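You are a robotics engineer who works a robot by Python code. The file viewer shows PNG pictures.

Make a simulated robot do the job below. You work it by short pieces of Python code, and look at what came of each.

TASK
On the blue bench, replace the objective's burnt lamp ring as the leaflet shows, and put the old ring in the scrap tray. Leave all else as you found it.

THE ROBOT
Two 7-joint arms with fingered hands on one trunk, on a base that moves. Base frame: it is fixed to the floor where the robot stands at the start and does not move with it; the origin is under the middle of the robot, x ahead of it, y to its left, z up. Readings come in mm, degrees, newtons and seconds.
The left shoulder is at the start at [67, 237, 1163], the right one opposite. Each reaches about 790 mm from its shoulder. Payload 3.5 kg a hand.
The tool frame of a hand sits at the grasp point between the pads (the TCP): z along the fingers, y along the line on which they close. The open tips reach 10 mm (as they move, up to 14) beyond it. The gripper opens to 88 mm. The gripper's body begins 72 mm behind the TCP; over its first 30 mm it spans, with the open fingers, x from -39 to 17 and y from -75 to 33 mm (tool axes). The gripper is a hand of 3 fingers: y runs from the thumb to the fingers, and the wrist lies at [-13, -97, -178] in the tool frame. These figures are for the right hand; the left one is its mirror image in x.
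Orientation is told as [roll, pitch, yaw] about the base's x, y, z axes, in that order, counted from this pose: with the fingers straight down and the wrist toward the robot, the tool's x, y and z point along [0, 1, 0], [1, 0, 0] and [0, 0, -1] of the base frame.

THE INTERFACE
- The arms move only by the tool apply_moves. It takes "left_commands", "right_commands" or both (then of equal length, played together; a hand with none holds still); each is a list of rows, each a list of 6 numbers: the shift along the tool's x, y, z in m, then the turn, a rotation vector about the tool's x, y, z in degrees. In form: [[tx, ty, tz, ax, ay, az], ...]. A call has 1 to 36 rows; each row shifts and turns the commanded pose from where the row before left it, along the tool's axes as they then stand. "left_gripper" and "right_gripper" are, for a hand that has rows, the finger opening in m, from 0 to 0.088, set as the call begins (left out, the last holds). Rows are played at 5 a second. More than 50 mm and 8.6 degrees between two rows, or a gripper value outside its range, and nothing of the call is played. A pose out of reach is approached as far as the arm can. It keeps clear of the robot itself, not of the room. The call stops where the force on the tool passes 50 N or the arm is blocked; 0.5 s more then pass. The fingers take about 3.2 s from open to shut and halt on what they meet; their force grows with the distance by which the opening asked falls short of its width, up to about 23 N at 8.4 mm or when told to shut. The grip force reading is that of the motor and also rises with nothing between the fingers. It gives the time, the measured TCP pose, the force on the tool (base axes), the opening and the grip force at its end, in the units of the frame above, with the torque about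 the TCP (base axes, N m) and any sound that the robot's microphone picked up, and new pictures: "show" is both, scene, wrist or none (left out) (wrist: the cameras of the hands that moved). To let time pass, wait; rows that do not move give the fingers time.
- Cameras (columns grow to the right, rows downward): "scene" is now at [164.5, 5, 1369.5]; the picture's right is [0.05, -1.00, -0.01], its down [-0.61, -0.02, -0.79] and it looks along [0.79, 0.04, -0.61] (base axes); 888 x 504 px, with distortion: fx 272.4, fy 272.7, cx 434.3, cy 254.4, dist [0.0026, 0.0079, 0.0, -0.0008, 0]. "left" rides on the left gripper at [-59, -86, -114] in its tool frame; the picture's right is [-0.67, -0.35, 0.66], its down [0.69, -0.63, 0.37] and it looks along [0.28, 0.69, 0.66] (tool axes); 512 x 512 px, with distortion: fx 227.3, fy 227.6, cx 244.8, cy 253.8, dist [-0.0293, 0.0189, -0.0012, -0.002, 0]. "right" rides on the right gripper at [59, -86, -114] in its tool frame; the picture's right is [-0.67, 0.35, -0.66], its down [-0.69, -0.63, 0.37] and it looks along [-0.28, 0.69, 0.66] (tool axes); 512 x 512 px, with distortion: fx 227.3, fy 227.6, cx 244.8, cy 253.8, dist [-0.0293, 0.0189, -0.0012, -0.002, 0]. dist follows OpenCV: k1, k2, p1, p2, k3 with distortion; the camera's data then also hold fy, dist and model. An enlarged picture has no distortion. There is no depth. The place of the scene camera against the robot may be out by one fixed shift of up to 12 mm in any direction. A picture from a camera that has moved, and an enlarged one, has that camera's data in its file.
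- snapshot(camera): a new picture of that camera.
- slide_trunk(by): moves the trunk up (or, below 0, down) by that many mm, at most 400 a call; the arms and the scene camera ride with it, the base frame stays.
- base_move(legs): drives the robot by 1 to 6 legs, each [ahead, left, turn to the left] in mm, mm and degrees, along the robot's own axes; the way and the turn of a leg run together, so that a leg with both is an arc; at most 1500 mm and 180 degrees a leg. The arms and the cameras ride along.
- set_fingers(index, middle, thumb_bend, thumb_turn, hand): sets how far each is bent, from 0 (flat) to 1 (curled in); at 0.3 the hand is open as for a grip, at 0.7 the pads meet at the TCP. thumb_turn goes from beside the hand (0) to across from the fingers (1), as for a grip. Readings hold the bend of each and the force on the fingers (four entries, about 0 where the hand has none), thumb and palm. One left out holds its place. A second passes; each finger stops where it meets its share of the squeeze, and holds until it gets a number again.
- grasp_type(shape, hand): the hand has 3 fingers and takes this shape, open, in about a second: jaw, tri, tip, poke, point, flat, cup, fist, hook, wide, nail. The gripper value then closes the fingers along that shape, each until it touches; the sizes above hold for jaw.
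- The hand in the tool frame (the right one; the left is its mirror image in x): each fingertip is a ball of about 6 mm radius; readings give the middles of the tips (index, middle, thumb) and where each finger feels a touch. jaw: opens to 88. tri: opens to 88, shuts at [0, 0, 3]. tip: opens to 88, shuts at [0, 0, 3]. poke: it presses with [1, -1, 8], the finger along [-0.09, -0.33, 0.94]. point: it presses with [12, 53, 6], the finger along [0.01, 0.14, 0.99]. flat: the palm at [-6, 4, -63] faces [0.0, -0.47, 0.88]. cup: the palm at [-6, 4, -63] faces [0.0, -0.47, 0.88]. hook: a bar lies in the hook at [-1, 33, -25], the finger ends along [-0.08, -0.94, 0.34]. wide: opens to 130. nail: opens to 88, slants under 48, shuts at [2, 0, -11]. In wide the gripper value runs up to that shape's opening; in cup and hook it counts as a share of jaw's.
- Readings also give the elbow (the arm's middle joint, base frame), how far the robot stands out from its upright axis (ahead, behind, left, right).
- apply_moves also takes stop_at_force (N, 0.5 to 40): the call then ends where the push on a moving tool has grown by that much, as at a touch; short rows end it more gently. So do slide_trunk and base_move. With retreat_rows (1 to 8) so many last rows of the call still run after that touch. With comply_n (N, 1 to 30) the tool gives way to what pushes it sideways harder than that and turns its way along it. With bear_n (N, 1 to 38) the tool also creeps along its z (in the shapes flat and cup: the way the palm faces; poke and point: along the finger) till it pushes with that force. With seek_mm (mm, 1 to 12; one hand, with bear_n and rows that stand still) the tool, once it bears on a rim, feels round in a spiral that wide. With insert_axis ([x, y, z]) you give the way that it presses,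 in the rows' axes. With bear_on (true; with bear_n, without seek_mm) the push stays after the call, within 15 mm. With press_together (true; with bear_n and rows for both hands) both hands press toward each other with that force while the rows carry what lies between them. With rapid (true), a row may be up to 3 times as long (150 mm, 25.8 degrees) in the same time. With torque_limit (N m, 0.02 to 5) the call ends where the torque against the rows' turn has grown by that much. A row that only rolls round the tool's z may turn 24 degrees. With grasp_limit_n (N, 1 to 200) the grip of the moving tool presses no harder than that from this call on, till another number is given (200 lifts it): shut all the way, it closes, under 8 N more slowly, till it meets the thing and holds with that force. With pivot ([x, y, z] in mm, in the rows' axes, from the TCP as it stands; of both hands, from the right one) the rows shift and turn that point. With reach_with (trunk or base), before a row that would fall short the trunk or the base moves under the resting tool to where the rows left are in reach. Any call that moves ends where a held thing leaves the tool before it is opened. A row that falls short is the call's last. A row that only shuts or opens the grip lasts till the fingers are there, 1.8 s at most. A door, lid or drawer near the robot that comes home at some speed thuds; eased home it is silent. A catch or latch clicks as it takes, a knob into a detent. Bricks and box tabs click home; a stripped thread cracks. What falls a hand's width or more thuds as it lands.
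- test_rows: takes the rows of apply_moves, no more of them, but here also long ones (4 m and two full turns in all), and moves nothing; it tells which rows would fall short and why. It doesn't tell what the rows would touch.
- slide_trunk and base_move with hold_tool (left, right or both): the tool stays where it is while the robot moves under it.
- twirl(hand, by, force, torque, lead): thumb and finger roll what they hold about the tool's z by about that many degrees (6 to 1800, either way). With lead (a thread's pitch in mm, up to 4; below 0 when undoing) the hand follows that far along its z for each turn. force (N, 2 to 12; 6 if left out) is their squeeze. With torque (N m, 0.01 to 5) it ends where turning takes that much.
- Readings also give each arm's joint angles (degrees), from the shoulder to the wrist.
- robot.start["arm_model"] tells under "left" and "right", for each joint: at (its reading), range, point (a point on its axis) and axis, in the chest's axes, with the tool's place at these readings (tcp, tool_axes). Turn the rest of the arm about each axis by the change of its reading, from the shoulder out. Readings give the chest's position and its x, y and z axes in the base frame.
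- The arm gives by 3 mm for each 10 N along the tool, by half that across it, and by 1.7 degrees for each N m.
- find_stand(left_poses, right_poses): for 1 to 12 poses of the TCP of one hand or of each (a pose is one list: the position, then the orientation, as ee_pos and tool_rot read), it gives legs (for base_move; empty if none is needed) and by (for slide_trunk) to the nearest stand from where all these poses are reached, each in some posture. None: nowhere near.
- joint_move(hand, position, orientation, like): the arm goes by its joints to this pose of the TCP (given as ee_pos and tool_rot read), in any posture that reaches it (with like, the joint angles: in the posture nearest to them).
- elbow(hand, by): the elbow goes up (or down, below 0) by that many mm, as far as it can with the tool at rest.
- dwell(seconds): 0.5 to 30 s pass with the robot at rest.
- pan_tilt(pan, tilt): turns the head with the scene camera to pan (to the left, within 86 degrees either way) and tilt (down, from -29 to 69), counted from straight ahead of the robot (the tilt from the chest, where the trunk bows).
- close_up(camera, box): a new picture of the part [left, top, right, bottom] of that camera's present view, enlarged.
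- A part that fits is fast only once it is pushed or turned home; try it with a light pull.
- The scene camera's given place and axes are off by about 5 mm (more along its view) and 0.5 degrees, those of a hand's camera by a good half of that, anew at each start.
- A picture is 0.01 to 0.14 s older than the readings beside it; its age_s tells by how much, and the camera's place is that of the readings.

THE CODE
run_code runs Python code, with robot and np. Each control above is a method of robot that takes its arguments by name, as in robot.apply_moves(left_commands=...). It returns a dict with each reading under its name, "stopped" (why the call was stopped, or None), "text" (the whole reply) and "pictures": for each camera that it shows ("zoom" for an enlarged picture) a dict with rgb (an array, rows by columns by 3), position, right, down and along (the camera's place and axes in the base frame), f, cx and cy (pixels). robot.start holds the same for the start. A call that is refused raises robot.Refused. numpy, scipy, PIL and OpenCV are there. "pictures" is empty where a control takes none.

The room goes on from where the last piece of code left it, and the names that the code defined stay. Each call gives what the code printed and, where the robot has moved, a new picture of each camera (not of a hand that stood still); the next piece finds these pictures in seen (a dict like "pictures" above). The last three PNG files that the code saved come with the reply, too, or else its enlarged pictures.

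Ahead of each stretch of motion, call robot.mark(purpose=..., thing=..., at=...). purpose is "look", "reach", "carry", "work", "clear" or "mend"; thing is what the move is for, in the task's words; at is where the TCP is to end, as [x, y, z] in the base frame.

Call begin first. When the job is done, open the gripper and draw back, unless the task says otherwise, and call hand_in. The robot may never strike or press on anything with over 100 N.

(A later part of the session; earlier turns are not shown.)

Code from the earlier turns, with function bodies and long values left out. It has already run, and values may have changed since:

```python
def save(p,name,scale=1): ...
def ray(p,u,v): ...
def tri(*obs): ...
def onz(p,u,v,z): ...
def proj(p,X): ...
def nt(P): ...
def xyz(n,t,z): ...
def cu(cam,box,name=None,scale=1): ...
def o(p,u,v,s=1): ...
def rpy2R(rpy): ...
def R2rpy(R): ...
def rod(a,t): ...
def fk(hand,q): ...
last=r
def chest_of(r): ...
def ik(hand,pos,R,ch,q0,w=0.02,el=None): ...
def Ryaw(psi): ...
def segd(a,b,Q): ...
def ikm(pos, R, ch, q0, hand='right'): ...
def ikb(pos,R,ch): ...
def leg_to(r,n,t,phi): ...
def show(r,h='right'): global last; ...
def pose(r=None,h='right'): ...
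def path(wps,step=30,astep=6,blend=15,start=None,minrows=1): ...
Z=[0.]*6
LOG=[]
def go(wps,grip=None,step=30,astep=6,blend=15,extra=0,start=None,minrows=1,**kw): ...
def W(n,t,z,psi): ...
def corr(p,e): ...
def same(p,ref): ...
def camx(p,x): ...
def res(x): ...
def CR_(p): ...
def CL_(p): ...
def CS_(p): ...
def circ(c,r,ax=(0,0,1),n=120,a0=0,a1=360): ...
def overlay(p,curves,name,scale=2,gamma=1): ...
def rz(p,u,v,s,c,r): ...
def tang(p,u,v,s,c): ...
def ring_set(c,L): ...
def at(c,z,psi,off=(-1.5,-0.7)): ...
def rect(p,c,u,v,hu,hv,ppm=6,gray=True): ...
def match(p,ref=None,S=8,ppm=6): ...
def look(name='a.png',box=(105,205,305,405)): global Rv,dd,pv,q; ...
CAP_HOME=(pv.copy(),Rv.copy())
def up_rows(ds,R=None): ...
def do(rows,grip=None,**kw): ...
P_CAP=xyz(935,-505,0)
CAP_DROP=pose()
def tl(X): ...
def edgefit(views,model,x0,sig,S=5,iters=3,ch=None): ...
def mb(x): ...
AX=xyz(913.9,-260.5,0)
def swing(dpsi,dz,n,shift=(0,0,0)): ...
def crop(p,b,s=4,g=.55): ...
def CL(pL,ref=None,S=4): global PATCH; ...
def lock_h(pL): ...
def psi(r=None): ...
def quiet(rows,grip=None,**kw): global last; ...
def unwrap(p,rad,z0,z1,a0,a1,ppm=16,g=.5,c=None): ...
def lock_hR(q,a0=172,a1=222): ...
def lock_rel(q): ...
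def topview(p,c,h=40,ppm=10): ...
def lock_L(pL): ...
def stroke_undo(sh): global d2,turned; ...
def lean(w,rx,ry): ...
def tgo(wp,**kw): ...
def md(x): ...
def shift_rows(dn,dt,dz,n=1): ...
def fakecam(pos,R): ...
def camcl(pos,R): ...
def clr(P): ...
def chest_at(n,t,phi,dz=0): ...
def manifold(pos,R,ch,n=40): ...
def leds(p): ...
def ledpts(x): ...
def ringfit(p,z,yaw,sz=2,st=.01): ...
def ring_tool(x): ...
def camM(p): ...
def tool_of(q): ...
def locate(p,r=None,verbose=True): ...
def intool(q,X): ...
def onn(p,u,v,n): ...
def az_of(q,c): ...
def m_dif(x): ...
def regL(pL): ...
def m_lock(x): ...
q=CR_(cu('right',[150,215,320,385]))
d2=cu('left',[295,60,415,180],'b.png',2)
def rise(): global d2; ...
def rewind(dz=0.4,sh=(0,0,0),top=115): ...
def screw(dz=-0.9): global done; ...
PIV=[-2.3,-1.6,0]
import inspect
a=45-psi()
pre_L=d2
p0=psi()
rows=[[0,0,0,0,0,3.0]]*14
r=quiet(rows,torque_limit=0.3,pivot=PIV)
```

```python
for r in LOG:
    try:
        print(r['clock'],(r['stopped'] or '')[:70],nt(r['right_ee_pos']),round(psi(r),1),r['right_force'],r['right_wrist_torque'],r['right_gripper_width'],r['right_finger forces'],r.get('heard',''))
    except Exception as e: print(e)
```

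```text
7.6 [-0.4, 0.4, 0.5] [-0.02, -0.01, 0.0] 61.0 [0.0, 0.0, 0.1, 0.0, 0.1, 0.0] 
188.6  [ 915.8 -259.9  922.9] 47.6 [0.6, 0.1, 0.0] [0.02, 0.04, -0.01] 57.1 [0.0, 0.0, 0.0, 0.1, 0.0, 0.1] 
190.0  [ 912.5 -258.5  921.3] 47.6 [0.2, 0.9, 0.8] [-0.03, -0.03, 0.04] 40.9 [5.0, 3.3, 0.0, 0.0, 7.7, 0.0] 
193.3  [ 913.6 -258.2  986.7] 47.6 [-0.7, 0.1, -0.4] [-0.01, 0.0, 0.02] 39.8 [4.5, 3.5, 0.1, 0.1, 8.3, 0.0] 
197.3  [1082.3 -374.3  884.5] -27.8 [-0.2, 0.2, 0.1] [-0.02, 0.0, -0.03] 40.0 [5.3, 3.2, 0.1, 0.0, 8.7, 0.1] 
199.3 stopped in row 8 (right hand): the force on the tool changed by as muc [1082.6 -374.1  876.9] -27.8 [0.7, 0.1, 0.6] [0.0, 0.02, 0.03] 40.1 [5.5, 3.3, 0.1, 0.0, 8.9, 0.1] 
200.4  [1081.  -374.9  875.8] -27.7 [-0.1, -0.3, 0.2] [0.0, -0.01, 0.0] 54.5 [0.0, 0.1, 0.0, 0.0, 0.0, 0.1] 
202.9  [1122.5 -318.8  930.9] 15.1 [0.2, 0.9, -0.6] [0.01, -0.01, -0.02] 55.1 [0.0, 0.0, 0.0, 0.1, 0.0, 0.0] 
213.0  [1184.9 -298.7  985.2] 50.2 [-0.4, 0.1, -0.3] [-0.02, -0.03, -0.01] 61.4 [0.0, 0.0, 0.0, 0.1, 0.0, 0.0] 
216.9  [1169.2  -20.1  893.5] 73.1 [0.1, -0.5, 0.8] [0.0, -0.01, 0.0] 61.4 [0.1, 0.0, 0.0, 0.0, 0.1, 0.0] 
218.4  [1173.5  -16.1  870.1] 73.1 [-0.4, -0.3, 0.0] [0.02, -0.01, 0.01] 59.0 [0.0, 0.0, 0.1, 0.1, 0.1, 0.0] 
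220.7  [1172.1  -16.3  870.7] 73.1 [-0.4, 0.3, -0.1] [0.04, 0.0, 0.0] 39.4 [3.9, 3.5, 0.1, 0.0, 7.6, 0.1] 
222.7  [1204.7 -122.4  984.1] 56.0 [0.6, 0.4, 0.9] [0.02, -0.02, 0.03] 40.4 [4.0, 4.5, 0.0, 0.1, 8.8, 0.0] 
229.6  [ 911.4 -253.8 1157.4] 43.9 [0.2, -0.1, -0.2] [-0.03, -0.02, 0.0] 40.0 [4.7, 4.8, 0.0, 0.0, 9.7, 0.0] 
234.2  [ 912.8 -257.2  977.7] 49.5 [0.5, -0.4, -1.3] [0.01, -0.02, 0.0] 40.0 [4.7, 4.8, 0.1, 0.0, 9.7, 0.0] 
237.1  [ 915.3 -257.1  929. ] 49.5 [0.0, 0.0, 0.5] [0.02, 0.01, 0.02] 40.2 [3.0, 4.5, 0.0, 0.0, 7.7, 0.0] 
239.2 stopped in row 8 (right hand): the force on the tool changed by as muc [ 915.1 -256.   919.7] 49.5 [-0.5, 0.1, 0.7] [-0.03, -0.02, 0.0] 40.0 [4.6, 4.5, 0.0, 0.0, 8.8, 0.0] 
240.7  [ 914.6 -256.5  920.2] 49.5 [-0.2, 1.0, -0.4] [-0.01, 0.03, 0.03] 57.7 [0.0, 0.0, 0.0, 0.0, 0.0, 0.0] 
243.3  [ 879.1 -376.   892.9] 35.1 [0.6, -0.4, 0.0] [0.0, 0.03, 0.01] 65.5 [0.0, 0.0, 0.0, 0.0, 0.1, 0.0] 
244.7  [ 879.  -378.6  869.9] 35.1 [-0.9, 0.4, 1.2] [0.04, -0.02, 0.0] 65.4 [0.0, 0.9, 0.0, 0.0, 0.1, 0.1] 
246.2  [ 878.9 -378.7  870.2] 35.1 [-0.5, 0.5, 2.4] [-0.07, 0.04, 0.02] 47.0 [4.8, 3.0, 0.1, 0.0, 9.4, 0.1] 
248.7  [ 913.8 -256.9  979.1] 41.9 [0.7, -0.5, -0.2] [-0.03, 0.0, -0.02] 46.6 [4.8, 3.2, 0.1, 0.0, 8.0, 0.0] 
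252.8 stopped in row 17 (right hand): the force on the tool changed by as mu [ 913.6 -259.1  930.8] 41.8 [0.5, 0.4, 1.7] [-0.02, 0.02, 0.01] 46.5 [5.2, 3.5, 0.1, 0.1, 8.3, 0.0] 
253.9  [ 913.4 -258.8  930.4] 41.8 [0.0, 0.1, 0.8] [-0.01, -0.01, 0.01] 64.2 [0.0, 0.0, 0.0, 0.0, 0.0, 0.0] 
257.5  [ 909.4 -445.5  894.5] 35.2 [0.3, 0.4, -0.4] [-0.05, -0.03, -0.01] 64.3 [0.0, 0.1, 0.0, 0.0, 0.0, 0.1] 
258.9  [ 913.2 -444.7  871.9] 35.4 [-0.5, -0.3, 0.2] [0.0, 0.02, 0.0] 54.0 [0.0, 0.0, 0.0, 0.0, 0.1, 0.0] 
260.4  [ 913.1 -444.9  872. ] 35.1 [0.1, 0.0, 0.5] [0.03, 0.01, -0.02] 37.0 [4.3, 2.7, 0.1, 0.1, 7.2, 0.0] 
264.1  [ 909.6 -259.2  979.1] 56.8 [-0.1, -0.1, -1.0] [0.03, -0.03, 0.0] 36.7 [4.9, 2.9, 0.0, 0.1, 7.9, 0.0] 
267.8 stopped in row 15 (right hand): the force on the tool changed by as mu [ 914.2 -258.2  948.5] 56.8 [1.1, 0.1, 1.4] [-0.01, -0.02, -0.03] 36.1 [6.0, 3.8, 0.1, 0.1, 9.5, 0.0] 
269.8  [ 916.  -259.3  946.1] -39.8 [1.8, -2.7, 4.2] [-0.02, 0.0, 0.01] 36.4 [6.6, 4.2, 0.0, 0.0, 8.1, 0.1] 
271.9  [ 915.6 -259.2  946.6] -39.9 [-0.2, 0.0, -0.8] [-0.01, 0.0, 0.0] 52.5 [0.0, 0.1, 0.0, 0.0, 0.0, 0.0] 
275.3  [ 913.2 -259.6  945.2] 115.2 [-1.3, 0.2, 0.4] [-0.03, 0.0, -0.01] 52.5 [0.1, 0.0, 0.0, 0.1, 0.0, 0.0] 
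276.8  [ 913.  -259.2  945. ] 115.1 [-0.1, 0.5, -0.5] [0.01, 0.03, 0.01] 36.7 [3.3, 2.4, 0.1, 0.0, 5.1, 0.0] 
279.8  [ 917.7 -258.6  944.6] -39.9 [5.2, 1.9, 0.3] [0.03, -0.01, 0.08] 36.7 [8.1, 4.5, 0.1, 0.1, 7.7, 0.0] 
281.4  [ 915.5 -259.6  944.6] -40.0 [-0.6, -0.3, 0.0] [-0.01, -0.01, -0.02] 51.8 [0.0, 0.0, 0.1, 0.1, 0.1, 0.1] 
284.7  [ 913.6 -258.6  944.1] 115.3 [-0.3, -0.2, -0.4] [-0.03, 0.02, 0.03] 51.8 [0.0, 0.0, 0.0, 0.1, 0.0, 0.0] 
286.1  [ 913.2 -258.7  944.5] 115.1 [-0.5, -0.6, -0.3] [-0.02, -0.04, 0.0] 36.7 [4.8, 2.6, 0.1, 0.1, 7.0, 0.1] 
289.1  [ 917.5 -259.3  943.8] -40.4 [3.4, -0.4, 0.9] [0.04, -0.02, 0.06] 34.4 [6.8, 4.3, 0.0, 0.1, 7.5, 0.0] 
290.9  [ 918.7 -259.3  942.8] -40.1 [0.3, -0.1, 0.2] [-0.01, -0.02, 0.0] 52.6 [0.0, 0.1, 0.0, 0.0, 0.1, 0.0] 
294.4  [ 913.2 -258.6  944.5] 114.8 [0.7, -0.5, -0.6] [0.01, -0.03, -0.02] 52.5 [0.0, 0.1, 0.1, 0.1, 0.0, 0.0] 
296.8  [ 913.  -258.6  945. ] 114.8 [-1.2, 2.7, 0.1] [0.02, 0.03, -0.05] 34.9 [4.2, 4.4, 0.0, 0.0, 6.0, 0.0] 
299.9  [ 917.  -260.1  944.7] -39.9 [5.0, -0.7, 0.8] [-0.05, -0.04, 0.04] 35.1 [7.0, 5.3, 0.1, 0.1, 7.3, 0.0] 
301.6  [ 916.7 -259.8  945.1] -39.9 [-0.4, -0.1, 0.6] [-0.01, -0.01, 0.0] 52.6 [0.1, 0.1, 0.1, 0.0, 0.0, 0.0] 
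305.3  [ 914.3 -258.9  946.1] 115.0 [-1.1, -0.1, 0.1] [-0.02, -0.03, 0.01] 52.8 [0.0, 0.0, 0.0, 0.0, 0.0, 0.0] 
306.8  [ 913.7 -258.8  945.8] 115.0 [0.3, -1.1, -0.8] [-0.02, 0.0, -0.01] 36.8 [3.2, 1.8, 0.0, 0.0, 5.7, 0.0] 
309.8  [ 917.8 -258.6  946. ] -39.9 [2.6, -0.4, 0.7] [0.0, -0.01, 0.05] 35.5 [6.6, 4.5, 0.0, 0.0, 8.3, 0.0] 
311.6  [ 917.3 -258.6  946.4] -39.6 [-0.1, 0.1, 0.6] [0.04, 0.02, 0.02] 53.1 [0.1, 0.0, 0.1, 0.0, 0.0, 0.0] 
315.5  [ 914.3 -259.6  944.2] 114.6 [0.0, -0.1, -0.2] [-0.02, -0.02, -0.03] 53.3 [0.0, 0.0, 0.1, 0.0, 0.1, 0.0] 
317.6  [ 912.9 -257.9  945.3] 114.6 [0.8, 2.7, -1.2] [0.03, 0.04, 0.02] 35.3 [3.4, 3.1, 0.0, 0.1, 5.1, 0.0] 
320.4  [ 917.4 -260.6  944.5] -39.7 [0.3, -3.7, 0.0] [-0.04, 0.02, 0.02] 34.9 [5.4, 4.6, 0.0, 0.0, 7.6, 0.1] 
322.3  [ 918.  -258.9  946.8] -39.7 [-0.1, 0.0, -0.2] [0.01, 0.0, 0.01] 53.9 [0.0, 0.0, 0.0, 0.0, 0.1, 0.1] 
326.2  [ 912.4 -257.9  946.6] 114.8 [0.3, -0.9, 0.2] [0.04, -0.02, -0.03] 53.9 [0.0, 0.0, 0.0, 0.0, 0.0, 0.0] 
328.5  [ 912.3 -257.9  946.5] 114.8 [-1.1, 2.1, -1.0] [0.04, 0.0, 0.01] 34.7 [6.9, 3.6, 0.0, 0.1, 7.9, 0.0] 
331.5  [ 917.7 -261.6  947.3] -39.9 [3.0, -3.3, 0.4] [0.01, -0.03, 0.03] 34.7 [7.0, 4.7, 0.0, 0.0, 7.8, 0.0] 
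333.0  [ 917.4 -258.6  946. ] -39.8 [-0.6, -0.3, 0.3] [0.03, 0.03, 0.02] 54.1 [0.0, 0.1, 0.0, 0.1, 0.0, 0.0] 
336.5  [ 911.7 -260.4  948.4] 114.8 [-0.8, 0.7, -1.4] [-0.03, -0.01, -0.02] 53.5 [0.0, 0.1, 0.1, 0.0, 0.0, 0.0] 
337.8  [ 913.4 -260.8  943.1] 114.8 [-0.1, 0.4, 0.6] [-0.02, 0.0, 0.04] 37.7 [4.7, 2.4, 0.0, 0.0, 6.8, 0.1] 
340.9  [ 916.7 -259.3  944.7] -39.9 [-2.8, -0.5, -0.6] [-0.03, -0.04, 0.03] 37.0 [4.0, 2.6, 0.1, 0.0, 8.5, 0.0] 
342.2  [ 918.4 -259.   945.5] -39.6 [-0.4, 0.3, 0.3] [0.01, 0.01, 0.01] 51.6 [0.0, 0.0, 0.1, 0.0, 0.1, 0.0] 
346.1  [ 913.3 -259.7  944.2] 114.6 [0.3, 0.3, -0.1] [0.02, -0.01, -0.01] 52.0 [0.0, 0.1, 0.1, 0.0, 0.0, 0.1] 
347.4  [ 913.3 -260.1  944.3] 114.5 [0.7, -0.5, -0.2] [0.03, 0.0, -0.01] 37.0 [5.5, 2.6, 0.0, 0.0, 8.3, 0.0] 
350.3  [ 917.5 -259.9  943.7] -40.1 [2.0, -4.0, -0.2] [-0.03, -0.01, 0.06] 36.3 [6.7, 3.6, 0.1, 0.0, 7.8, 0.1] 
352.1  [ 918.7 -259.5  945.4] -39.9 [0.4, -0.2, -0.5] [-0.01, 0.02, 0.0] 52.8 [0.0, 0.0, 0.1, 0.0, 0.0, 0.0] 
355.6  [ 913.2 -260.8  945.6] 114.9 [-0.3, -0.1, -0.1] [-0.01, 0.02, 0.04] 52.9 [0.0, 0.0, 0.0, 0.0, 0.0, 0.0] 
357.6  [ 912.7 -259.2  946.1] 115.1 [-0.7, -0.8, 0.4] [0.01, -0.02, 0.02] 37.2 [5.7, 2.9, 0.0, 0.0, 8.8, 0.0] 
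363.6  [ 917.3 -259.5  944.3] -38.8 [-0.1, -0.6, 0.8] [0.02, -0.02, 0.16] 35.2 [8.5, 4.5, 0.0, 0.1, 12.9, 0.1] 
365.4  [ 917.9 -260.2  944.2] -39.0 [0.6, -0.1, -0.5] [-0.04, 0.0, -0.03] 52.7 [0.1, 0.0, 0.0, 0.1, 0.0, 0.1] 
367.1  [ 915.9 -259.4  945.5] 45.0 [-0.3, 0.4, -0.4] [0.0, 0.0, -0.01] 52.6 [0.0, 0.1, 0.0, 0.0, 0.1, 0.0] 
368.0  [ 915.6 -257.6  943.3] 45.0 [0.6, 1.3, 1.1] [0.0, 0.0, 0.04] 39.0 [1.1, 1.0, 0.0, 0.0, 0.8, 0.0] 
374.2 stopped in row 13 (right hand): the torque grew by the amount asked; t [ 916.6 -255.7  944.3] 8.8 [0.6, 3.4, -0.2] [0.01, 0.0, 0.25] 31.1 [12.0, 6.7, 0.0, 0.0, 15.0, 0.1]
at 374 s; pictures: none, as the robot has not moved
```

```python
for r in LOG:
    if r['clock']<135:
        print(r['clock'],(r['stopped'] or '')[:90],nt(r['right_ee_pos']),round(psi(r),1),r['right_force'],r['right_wrist_torque'][2],r['right_gripper_width'],r['right_finger forces'][4],r.get('heard',''))
```

```text
10.2  [ 915.9 -261.5  992.5] 39.8 [0.3, 0.7, -0.8] 0.02 57.8 0.1 
11.5  [ 916.5 -259.2  963.3] 40.3 [-0.1, -0.8, 0.3] 0.03 45.2 0.0 
12.9  [ 915.2 -258.2  957.7] 40.2 [0.1, 0.1, 0.3] 0.0 27.2 15.7 
15.0  [ 913.8 -258.1  986.9] 40.2 [0.0, 0.0, 0.2] 0.02 26.3 16.1 pop
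18.8  [ 935.6 -505.   881.5] 35.1 [0.0, -0.5, -0.1] 0.02 25.8 17.4 
21.1 stopped in row 9 (right hand): the force on the tool changed by as much as was asked; the  [ 935.5 -505.8  870.5] 35.1 [0.8, -0.2, -0.8] 0.03 25.8 16.5 
22.4  [ 935.4 -505.9  870.7] 35.1 [-0.1, -0.5, 0.8] -0.03 45.7 0.1 
25.5  [ 915.  -258.   984.5] 37.5 [0.1, -0.1, 0.3] 0.0 81.3 0.0 
32.2  [ 914.8 -259.   941.9] 38.1 [0.0, -0.1, 0.0] 0.01 57.4 0.0 
76.6  [ 914.2 -258.2  945.9] -34.8 [-0.5, 0.0, 0.1] 0.01 56.3 0.0 
78.3  [ 914.3 -258.3  945.4] -34.5 [0.3, 0.6, 0.1] 0.05 38.9 8.5 
81.6  [ 913.1 -260.9  946.3] 70.1 [-0.9, -1.7, 0.5] -0.03 38.0 8.5 
82.9 stopped in row 4 (right hand): the force on the tool changed by as much as was asked; the  [ 913.3 -260.5  946.8] 69.9 [-0.4, -2.8, -0.1] -0.02 37.0 8.8 
84.4  [ 913.5 -258.8  946.5] 69.9 [-0.4, 0.4, 0.1] 0.01 54.1 0.0 
86.1  [ 913.2 -258.5  944.7] -39.8 [0.1, 0.0, -0.1] -0.01 54.4 0.1 
88.1  [ 913.4 -258.3  944.5] -39.5 [0.1, -0.1, -0.5] -0.03 38.2 8.6 
90.4  [ 915.  -261.9  947.4] 62.4 [-0.2, -3.2, -3.8] -0.01 36.1 9.7 
92.5  [ 914.7 -260.2  946.8] 62.4 [0.5, -0.5, -0.1] -0.02 55.2 0.0 
94.2  [ 911.8 -259.7  945.6] -40.0 [0.2, -0.3, -0.5] -0.04 55.1 0.0 
96.3  [ 912.4 -259.3  946.4] -40.2 [0.9, -0.1, -0.8] 0.02 38.7 8.5 
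98.5  [ 915.7 -262.6  946.8] 62.0 [0.4, -2.7, -1.2] -0.06 37.5 9.4 
99.9  [ 914.3 -259.3  948. ] 61.8 [-0.7, 0.9, 0.2] 0.04 53.8 0.0 
101.6  [ 912.4 -261.4  943.9] -40.1 [-0.3, -0.3, -0.6] 0.03 53.9 0.0 
103.3  [ 912.4 -261.6  943.8] -40.0 [-0.5, -0.9, 0.6] -0.04 37.7 7.7 
105.6  [ 914.6 -261.2  946.5] 62.4 [4.0, -1.5, -3.3] -0.02 36.4 8.3 
107.5  [ 915.6 -261.2  946.6] 62.4 [0.6, -0.1, 0.1] 0.0 56.7 0.0 
109.2  [ 913.1 -260.2  944.7] -42.3 [-0.1, -0.2, 0.6] 0.0 57.3 0.0 
111.3  [ 912.9 -260.   944.8] -42.3 [-0.4, -0.8, 0.1] -0.02 37.3 8.8 
113.5  [ 915.4 -262.9  946.2] 59.8 [0.2, -1.2, -4.2] -0.07 37.8 8.5 
114.9  [ 913.8 -260.3  947.5] 59.7 [0.1, -0.5, 0.2] 0.01 52.6 0.0 
116.7  [ 912.3 -260.2  945.1] -42.0 [-0.5, 0.7, -0.2] 0.0 52.9 0.1 
118.2  [ 912.5 -260.2  944.9] -41.9 [0.5, -0.8, -0.9] -0.02 38.8 7.5 
120.5  [ 915.3 -261.5  945.3] 59.9 [0.6, -0.9, -1.4] -0.04 37.7 8.2 
121.8  [ 914.5 -260.6  946. ] 59.8 [-0.6, -0.8, 0.0] 0.01 52.7 0.1 
123.5  [ 914.8 -260.8  943.6] -41.9 [0.7, -0.3, -0.5] 0.01 52.8 0.0 
125.0  [ 915.  -261.1  943.5] -41.8 [0.5, -0.4, -0.2] -0.03 38.2 7.6 
127.3  [ 915.6 -260.7  944.7] 60.1 [1.1, -1.1, -4.8] 0.0 36.5 8.5 
128.9  [ 914.8 -260.   945.4] 60.0 [0.8, -0.1, -0.8] 0.02 54.6 0.0 
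130.7  [ 914.1 -260.2  943.6] -41.9 [-0.1, 0.6, -0.5] -0.01 54.8 0.0 
132.4  [ 914.2 -260.6  943.7] -41.8 [1.7, -0.4, 0.1] -0.01 37.5 7.6
at 374 s; pictures: none, as the robot has not moved
```

```python
import cv2
from PIL import Image
def reg_pair(a,b,mask=None):
    ga=cv2.cvtColor(a,cv2.COLOR_RGB2GRAY).astype(np.float32);gb=cv2.cvtColor(b,cv2.COLOR_RGB2GRAY).astype(np.float32)
    M=np.eye(2,3,dtype=np.float32)
    if mask is None:
        mask=np.zeros(ga.shape,np.uint8);mask[320:,100:]=255
    _,M=cv2.findTransformECC(ga,gb,M,cv2.MOTION_EUCLIDEAN,(3,200,1e-6),mask,5)
    return cv2.warpAffine(b,M,(b.shape[1],b.shape[0]),flags=cv2.INTER_CUBIC+cv2.WARP_INVERSE_MAP),M
a=pre_L['rgb'].astype(np.uint8);b,M=reg_pair(a,d2['rgb'].astype(np.uint8));print(M)
def en(x): return np.clip((x[220:330,115:245].astype(float)/90)**0.8*255,0,255).astype(np.uint8)
Image.fromarray(cv2.resize(np.hstack([en(a),en(b)]),None,fx=6,fy=6,interpolation=cv2.INTER_CUBIC)).save('c.png')
mid_L=d2
```

```text
[[ 9.9999946e-01 -1.0085080e-03  1.8088412e+00]
 [ 1.0085080e-03  9.9999946e-01 -2.9859822e+00]]
at 374 s; pictures: c.png
```

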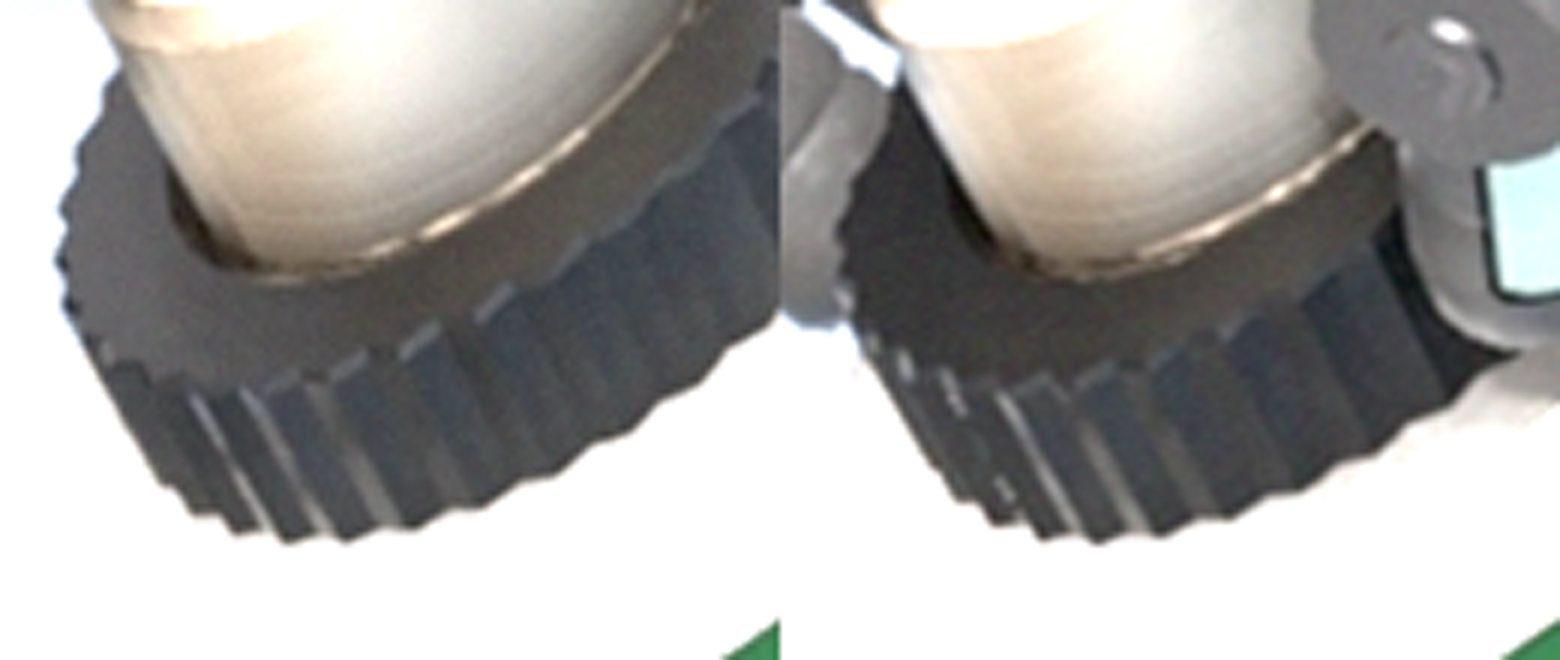

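```python
p0=psi()
r=quiet([[0,0,0,0,0,1.5]]*12,torque_limit=0.15,pivot=PIV)
print(p0-psi(), r['right_wrist_torque'], r['stopped'], r.get('heard'))
print(rise())
a=mid_L['rgb'].astype(np.uint8);b,M=reg_pair(a,d2['rgb'].astype(np.uint8));print(M)
Image.fromarray(cv2.resize(np.hstack([en(a),en(b)]),None,fx=6,fy=6,interpolation=cv2.INTER_CUBIC)).save('c.png')
```

```text
t 378.7 stopped in row 9 (right hand): the torque grew by the amount asked; the commanded pose is  [ 918.3 -255.2  943.7] psi -2.5 F [0.2, 4.5, -0.2] Mz 0.33 ff [13.6, 7.1, 0.0, 0.1, 15.9, 0.0] [[3.3, 17.4, 3.1], [-7.9, 19.6, 3.4], [-0.1, -23.1, 1.9]] 
11.299999999999999 [0.02, 0.03, 0.33] stopped in row 9 (right hand): the torque grew by the amount asked; the commanded pose is now the measured one None
-3.5
[[ 9.9999994e-01  2.7051818e-04 -5.7219583e-01]
 [-2.7051818e-04  9.9999994e-01  4.3404171e-01]]
at 379 s; pictures: scene, right, b.png, c.png
```

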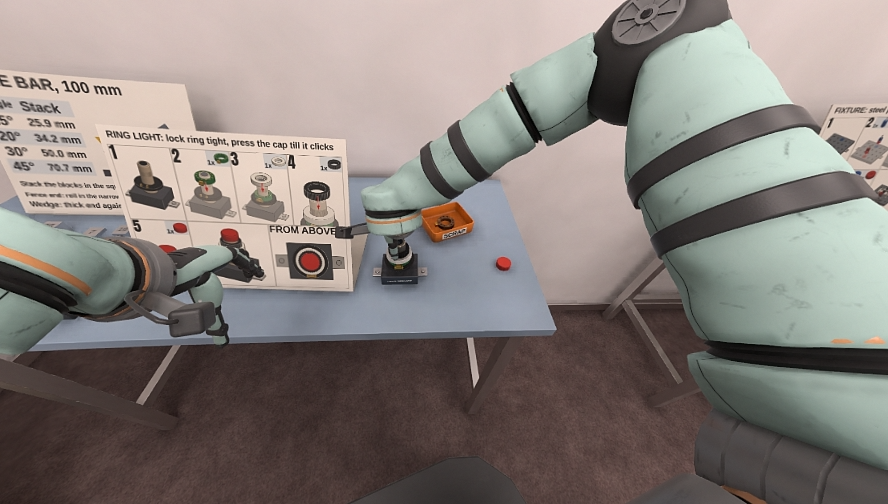

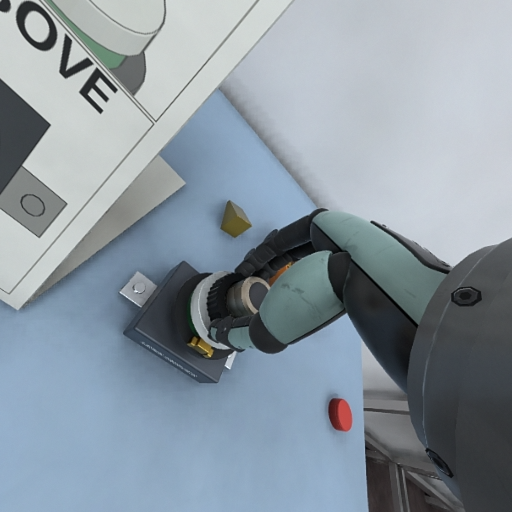

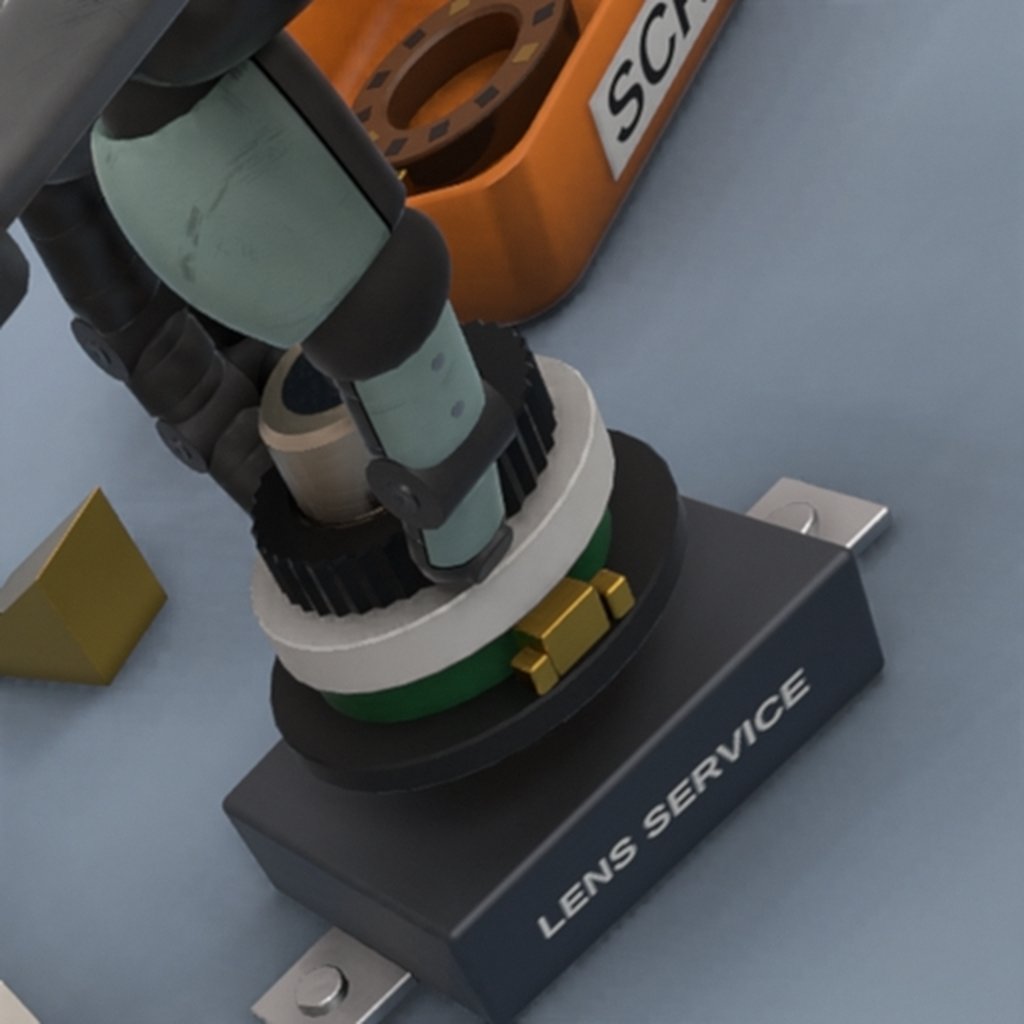

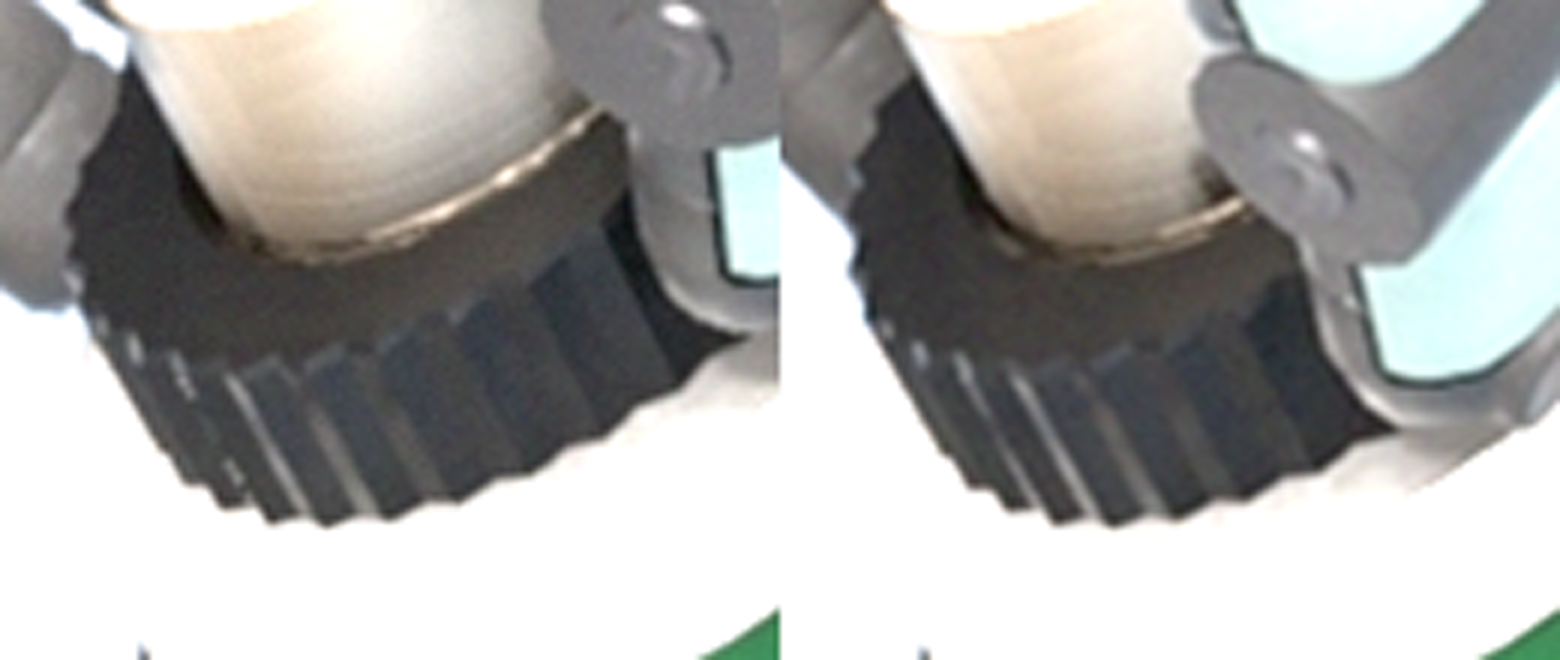

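```python
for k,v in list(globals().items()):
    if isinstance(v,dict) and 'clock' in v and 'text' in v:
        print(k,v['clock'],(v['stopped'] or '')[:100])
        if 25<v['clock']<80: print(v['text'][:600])
import linecache
ks=[k for k in linecache.cache if not k.startswith('/')]
print(len(ks),ks[:3])
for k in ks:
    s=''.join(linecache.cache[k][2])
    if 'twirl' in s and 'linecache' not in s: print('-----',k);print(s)
```

```text
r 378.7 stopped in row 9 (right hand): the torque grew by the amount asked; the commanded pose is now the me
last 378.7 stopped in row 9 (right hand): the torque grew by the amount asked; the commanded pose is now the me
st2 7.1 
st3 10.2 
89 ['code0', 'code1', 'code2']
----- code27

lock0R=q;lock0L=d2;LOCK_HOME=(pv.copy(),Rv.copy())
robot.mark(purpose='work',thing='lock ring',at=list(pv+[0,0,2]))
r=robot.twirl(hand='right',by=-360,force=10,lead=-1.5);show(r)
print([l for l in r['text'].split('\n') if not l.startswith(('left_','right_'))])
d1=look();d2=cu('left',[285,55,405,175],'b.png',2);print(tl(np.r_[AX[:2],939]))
at 379 s; pictures: none, as the robot has not moved
```

```python
p,R=pose()
robot.mark(purpose='clear',thing='lock ring',at=[float(p[0]),float(p[1]),990.])
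quiet([Z],grip=53)
print('rise',rise())
tight_L=d2
p,R=pose()
tgt=at(P_CAP,893,35,(-0.7,-1.2))
robot.mark(purpose='reach',thing='cap',at=[float(P_CAP[0]),float(P_CAP[1]),871.])
wp=[(np.r_[p[:2]+xyz(-1.5,-1.5,0)[:2],988],Ryaw(12)),at(xyz(922,-350,0),990,28),at(P_CAP,930,35),tgt]
tgo(wp,grip=53,blend=12)
cu('right',(105,205,305,405),'a.png',2);
```

```text
t 380.1  [ 918.1 -256.3  944.3] psi -2.9 F [0.14, 1.48, -0.45] Mz -0.01 ff [0.1, 0.0, 0.0, 0.0, 0.0, 0.0]  
rise 3.3
t 384.1 stop None | nt [ 935.6 -504.6  890.6] rp [-0.3  0.2] psi 34.7 | F [0.0, -0.4, 0.3] M [0.01, -0.01, 0.0] | w 53.8 g 0.1 ff [0.1, 0.0, 0.1, 0.1, 0.0, 0.1]
   tips [[5.1, 32.7, 3.4], [-10.1, 32.2, 3.2], [-0.3, -32.7, 2.8]] q [102.2, 88.7, -123.4, 112.0, -125.8, 22.7, -137.0] elb [ 697.9 -733.7 1243.7]
    right joints allow a turn about the tool's z of : [350.0, 0.0]
at 384 s; pictures: scene, right, b.png, a.png
```

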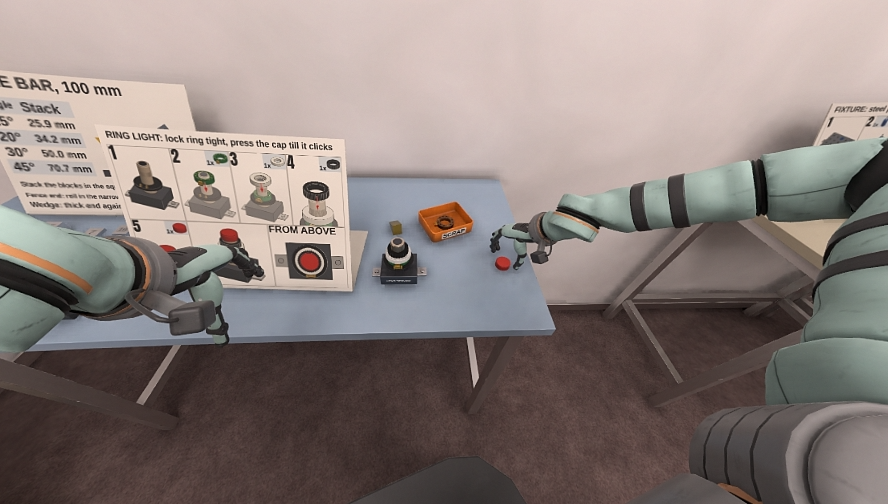

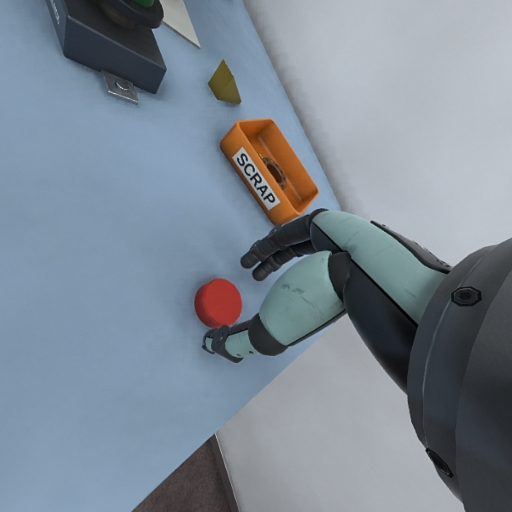

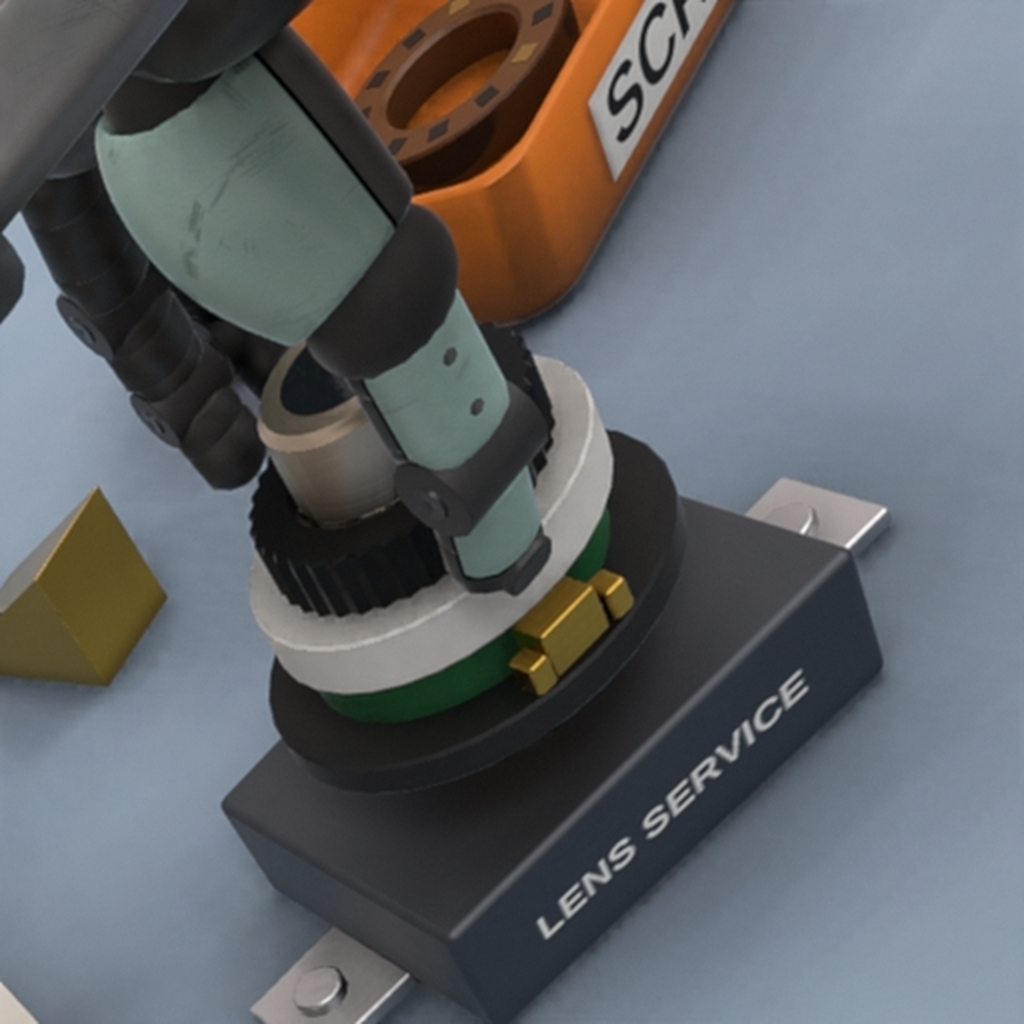

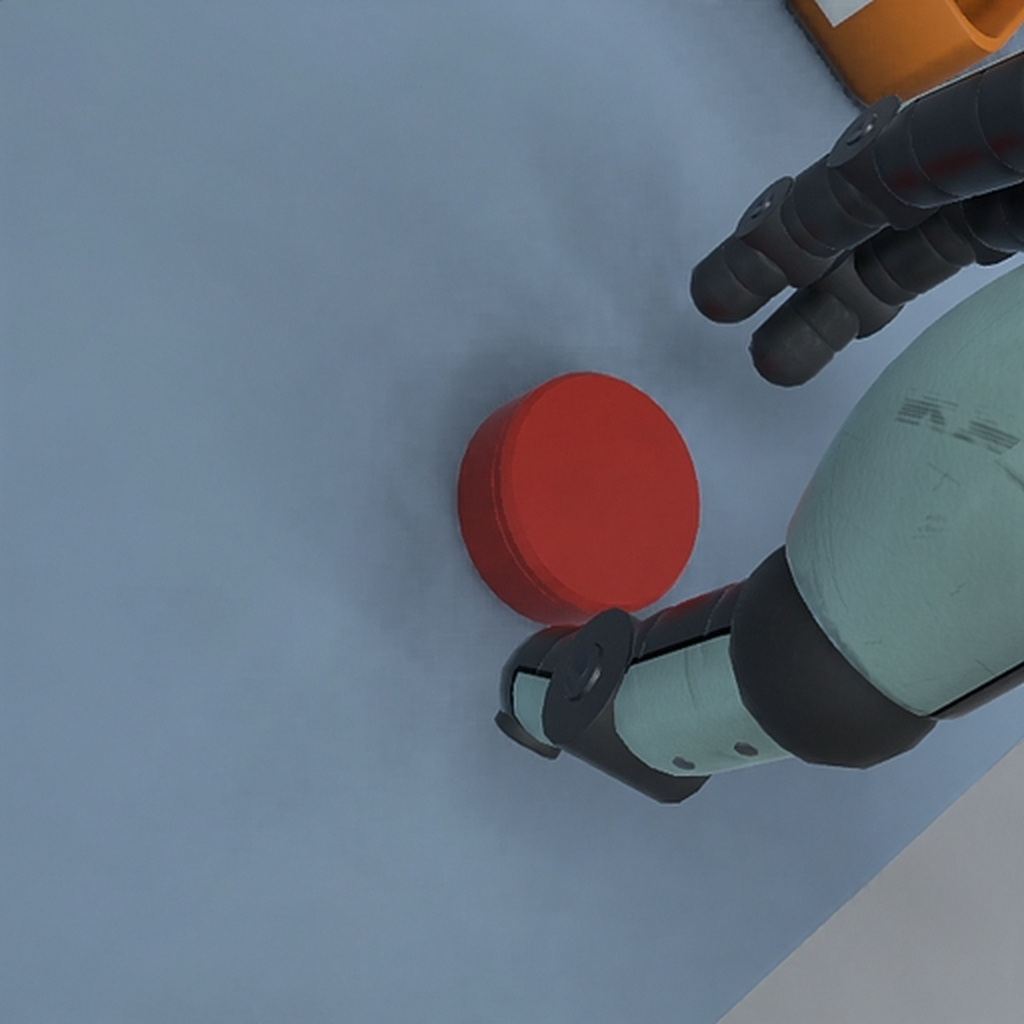

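```python
print('rise',rise())
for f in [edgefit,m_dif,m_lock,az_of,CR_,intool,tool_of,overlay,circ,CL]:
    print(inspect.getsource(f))
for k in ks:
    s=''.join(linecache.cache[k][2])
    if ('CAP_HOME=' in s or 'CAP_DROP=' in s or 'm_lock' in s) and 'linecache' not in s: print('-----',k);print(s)
```

```text
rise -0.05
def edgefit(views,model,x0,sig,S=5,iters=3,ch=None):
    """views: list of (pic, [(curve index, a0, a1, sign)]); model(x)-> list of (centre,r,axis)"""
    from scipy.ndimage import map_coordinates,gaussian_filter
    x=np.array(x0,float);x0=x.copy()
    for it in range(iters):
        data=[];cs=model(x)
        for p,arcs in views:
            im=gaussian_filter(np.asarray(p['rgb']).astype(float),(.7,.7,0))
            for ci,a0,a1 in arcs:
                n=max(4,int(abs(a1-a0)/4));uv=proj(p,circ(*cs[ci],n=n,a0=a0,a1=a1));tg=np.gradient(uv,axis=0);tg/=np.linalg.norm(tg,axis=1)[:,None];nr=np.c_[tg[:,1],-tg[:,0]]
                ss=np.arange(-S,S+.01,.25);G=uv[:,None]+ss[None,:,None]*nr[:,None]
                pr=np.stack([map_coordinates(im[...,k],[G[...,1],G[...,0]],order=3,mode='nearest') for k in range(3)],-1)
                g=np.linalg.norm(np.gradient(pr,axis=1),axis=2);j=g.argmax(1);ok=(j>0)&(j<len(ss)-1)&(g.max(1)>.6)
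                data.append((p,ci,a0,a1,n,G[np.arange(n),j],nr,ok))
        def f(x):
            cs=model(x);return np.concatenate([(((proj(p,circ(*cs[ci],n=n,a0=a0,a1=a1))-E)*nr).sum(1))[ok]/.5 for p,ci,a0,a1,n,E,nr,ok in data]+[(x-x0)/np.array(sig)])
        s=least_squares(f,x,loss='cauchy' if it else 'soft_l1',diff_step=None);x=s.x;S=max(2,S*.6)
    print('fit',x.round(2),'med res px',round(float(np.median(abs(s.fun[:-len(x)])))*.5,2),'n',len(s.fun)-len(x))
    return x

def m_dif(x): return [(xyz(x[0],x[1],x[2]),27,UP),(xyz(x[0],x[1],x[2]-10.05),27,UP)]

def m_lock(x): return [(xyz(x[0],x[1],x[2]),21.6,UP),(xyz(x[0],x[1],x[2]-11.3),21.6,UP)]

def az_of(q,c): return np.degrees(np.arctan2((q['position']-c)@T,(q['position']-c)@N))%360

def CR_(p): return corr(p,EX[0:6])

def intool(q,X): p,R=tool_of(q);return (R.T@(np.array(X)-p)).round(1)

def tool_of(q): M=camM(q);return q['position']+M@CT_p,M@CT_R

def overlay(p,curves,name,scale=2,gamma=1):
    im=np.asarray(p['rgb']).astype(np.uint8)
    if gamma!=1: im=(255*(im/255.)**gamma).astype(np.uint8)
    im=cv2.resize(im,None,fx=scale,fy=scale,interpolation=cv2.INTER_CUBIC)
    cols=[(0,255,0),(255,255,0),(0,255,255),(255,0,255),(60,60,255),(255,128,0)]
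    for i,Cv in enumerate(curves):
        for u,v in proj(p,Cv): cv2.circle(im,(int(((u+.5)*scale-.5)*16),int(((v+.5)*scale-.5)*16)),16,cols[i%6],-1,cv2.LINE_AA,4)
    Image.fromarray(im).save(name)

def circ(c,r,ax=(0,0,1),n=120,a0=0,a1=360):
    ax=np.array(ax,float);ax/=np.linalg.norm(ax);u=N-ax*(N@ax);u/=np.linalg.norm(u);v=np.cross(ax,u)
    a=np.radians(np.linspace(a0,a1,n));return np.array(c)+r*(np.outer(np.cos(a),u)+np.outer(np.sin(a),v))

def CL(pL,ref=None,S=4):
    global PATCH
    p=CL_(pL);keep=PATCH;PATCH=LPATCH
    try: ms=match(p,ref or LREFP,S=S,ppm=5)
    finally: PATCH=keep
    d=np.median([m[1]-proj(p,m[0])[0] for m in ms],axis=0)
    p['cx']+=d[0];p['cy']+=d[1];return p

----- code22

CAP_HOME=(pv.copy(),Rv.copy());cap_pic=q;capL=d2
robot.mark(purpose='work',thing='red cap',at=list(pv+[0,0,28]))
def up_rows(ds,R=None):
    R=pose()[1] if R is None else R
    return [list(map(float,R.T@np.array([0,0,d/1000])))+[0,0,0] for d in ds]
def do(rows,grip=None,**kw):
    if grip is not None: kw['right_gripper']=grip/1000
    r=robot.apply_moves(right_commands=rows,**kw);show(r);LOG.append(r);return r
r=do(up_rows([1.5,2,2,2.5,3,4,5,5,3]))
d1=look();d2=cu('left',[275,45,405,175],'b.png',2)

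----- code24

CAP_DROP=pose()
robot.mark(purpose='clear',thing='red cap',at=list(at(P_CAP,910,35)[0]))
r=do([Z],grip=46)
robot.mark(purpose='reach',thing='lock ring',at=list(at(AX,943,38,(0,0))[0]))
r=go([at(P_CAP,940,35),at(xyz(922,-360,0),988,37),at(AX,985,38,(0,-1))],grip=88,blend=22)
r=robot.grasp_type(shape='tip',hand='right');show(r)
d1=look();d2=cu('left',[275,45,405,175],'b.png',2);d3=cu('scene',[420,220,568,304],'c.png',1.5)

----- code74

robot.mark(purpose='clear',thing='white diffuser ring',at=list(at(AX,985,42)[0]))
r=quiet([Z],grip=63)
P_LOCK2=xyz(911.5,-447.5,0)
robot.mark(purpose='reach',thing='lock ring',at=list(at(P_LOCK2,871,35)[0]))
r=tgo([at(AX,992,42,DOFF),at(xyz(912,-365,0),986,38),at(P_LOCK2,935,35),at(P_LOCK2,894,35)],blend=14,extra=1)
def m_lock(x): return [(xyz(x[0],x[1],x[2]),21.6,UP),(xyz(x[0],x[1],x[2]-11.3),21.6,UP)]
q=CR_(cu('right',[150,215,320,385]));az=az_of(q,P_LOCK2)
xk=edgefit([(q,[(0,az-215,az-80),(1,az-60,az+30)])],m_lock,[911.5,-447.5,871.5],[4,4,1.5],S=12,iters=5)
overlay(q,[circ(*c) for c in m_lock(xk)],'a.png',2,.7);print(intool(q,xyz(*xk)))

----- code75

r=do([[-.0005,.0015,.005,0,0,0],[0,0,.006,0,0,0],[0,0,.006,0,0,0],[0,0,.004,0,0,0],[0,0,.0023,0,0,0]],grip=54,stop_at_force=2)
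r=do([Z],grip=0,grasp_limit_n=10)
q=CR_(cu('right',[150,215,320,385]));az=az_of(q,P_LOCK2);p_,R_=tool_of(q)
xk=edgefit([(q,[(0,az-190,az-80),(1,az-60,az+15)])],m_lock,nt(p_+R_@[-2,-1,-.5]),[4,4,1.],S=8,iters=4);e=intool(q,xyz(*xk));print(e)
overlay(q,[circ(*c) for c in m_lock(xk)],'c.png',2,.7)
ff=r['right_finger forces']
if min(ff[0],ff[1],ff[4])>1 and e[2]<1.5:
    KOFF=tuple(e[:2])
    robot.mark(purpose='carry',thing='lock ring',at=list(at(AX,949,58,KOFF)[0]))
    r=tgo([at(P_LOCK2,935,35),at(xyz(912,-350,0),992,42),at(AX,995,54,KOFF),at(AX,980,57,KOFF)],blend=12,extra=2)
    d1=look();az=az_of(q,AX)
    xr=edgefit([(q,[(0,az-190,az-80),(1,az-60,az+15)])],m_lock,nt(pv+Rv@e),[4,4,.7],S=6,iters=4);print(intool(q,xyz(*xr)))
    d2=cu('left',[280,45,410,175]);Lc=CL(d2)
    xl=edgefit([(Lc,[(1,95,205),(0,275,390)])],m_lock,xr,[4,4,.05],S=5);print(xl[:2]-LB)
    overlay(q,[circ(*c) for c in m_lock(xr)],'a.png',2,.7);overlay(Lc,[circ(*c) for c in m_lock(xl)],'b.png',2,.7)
at 384 s; pictures: b.png
```

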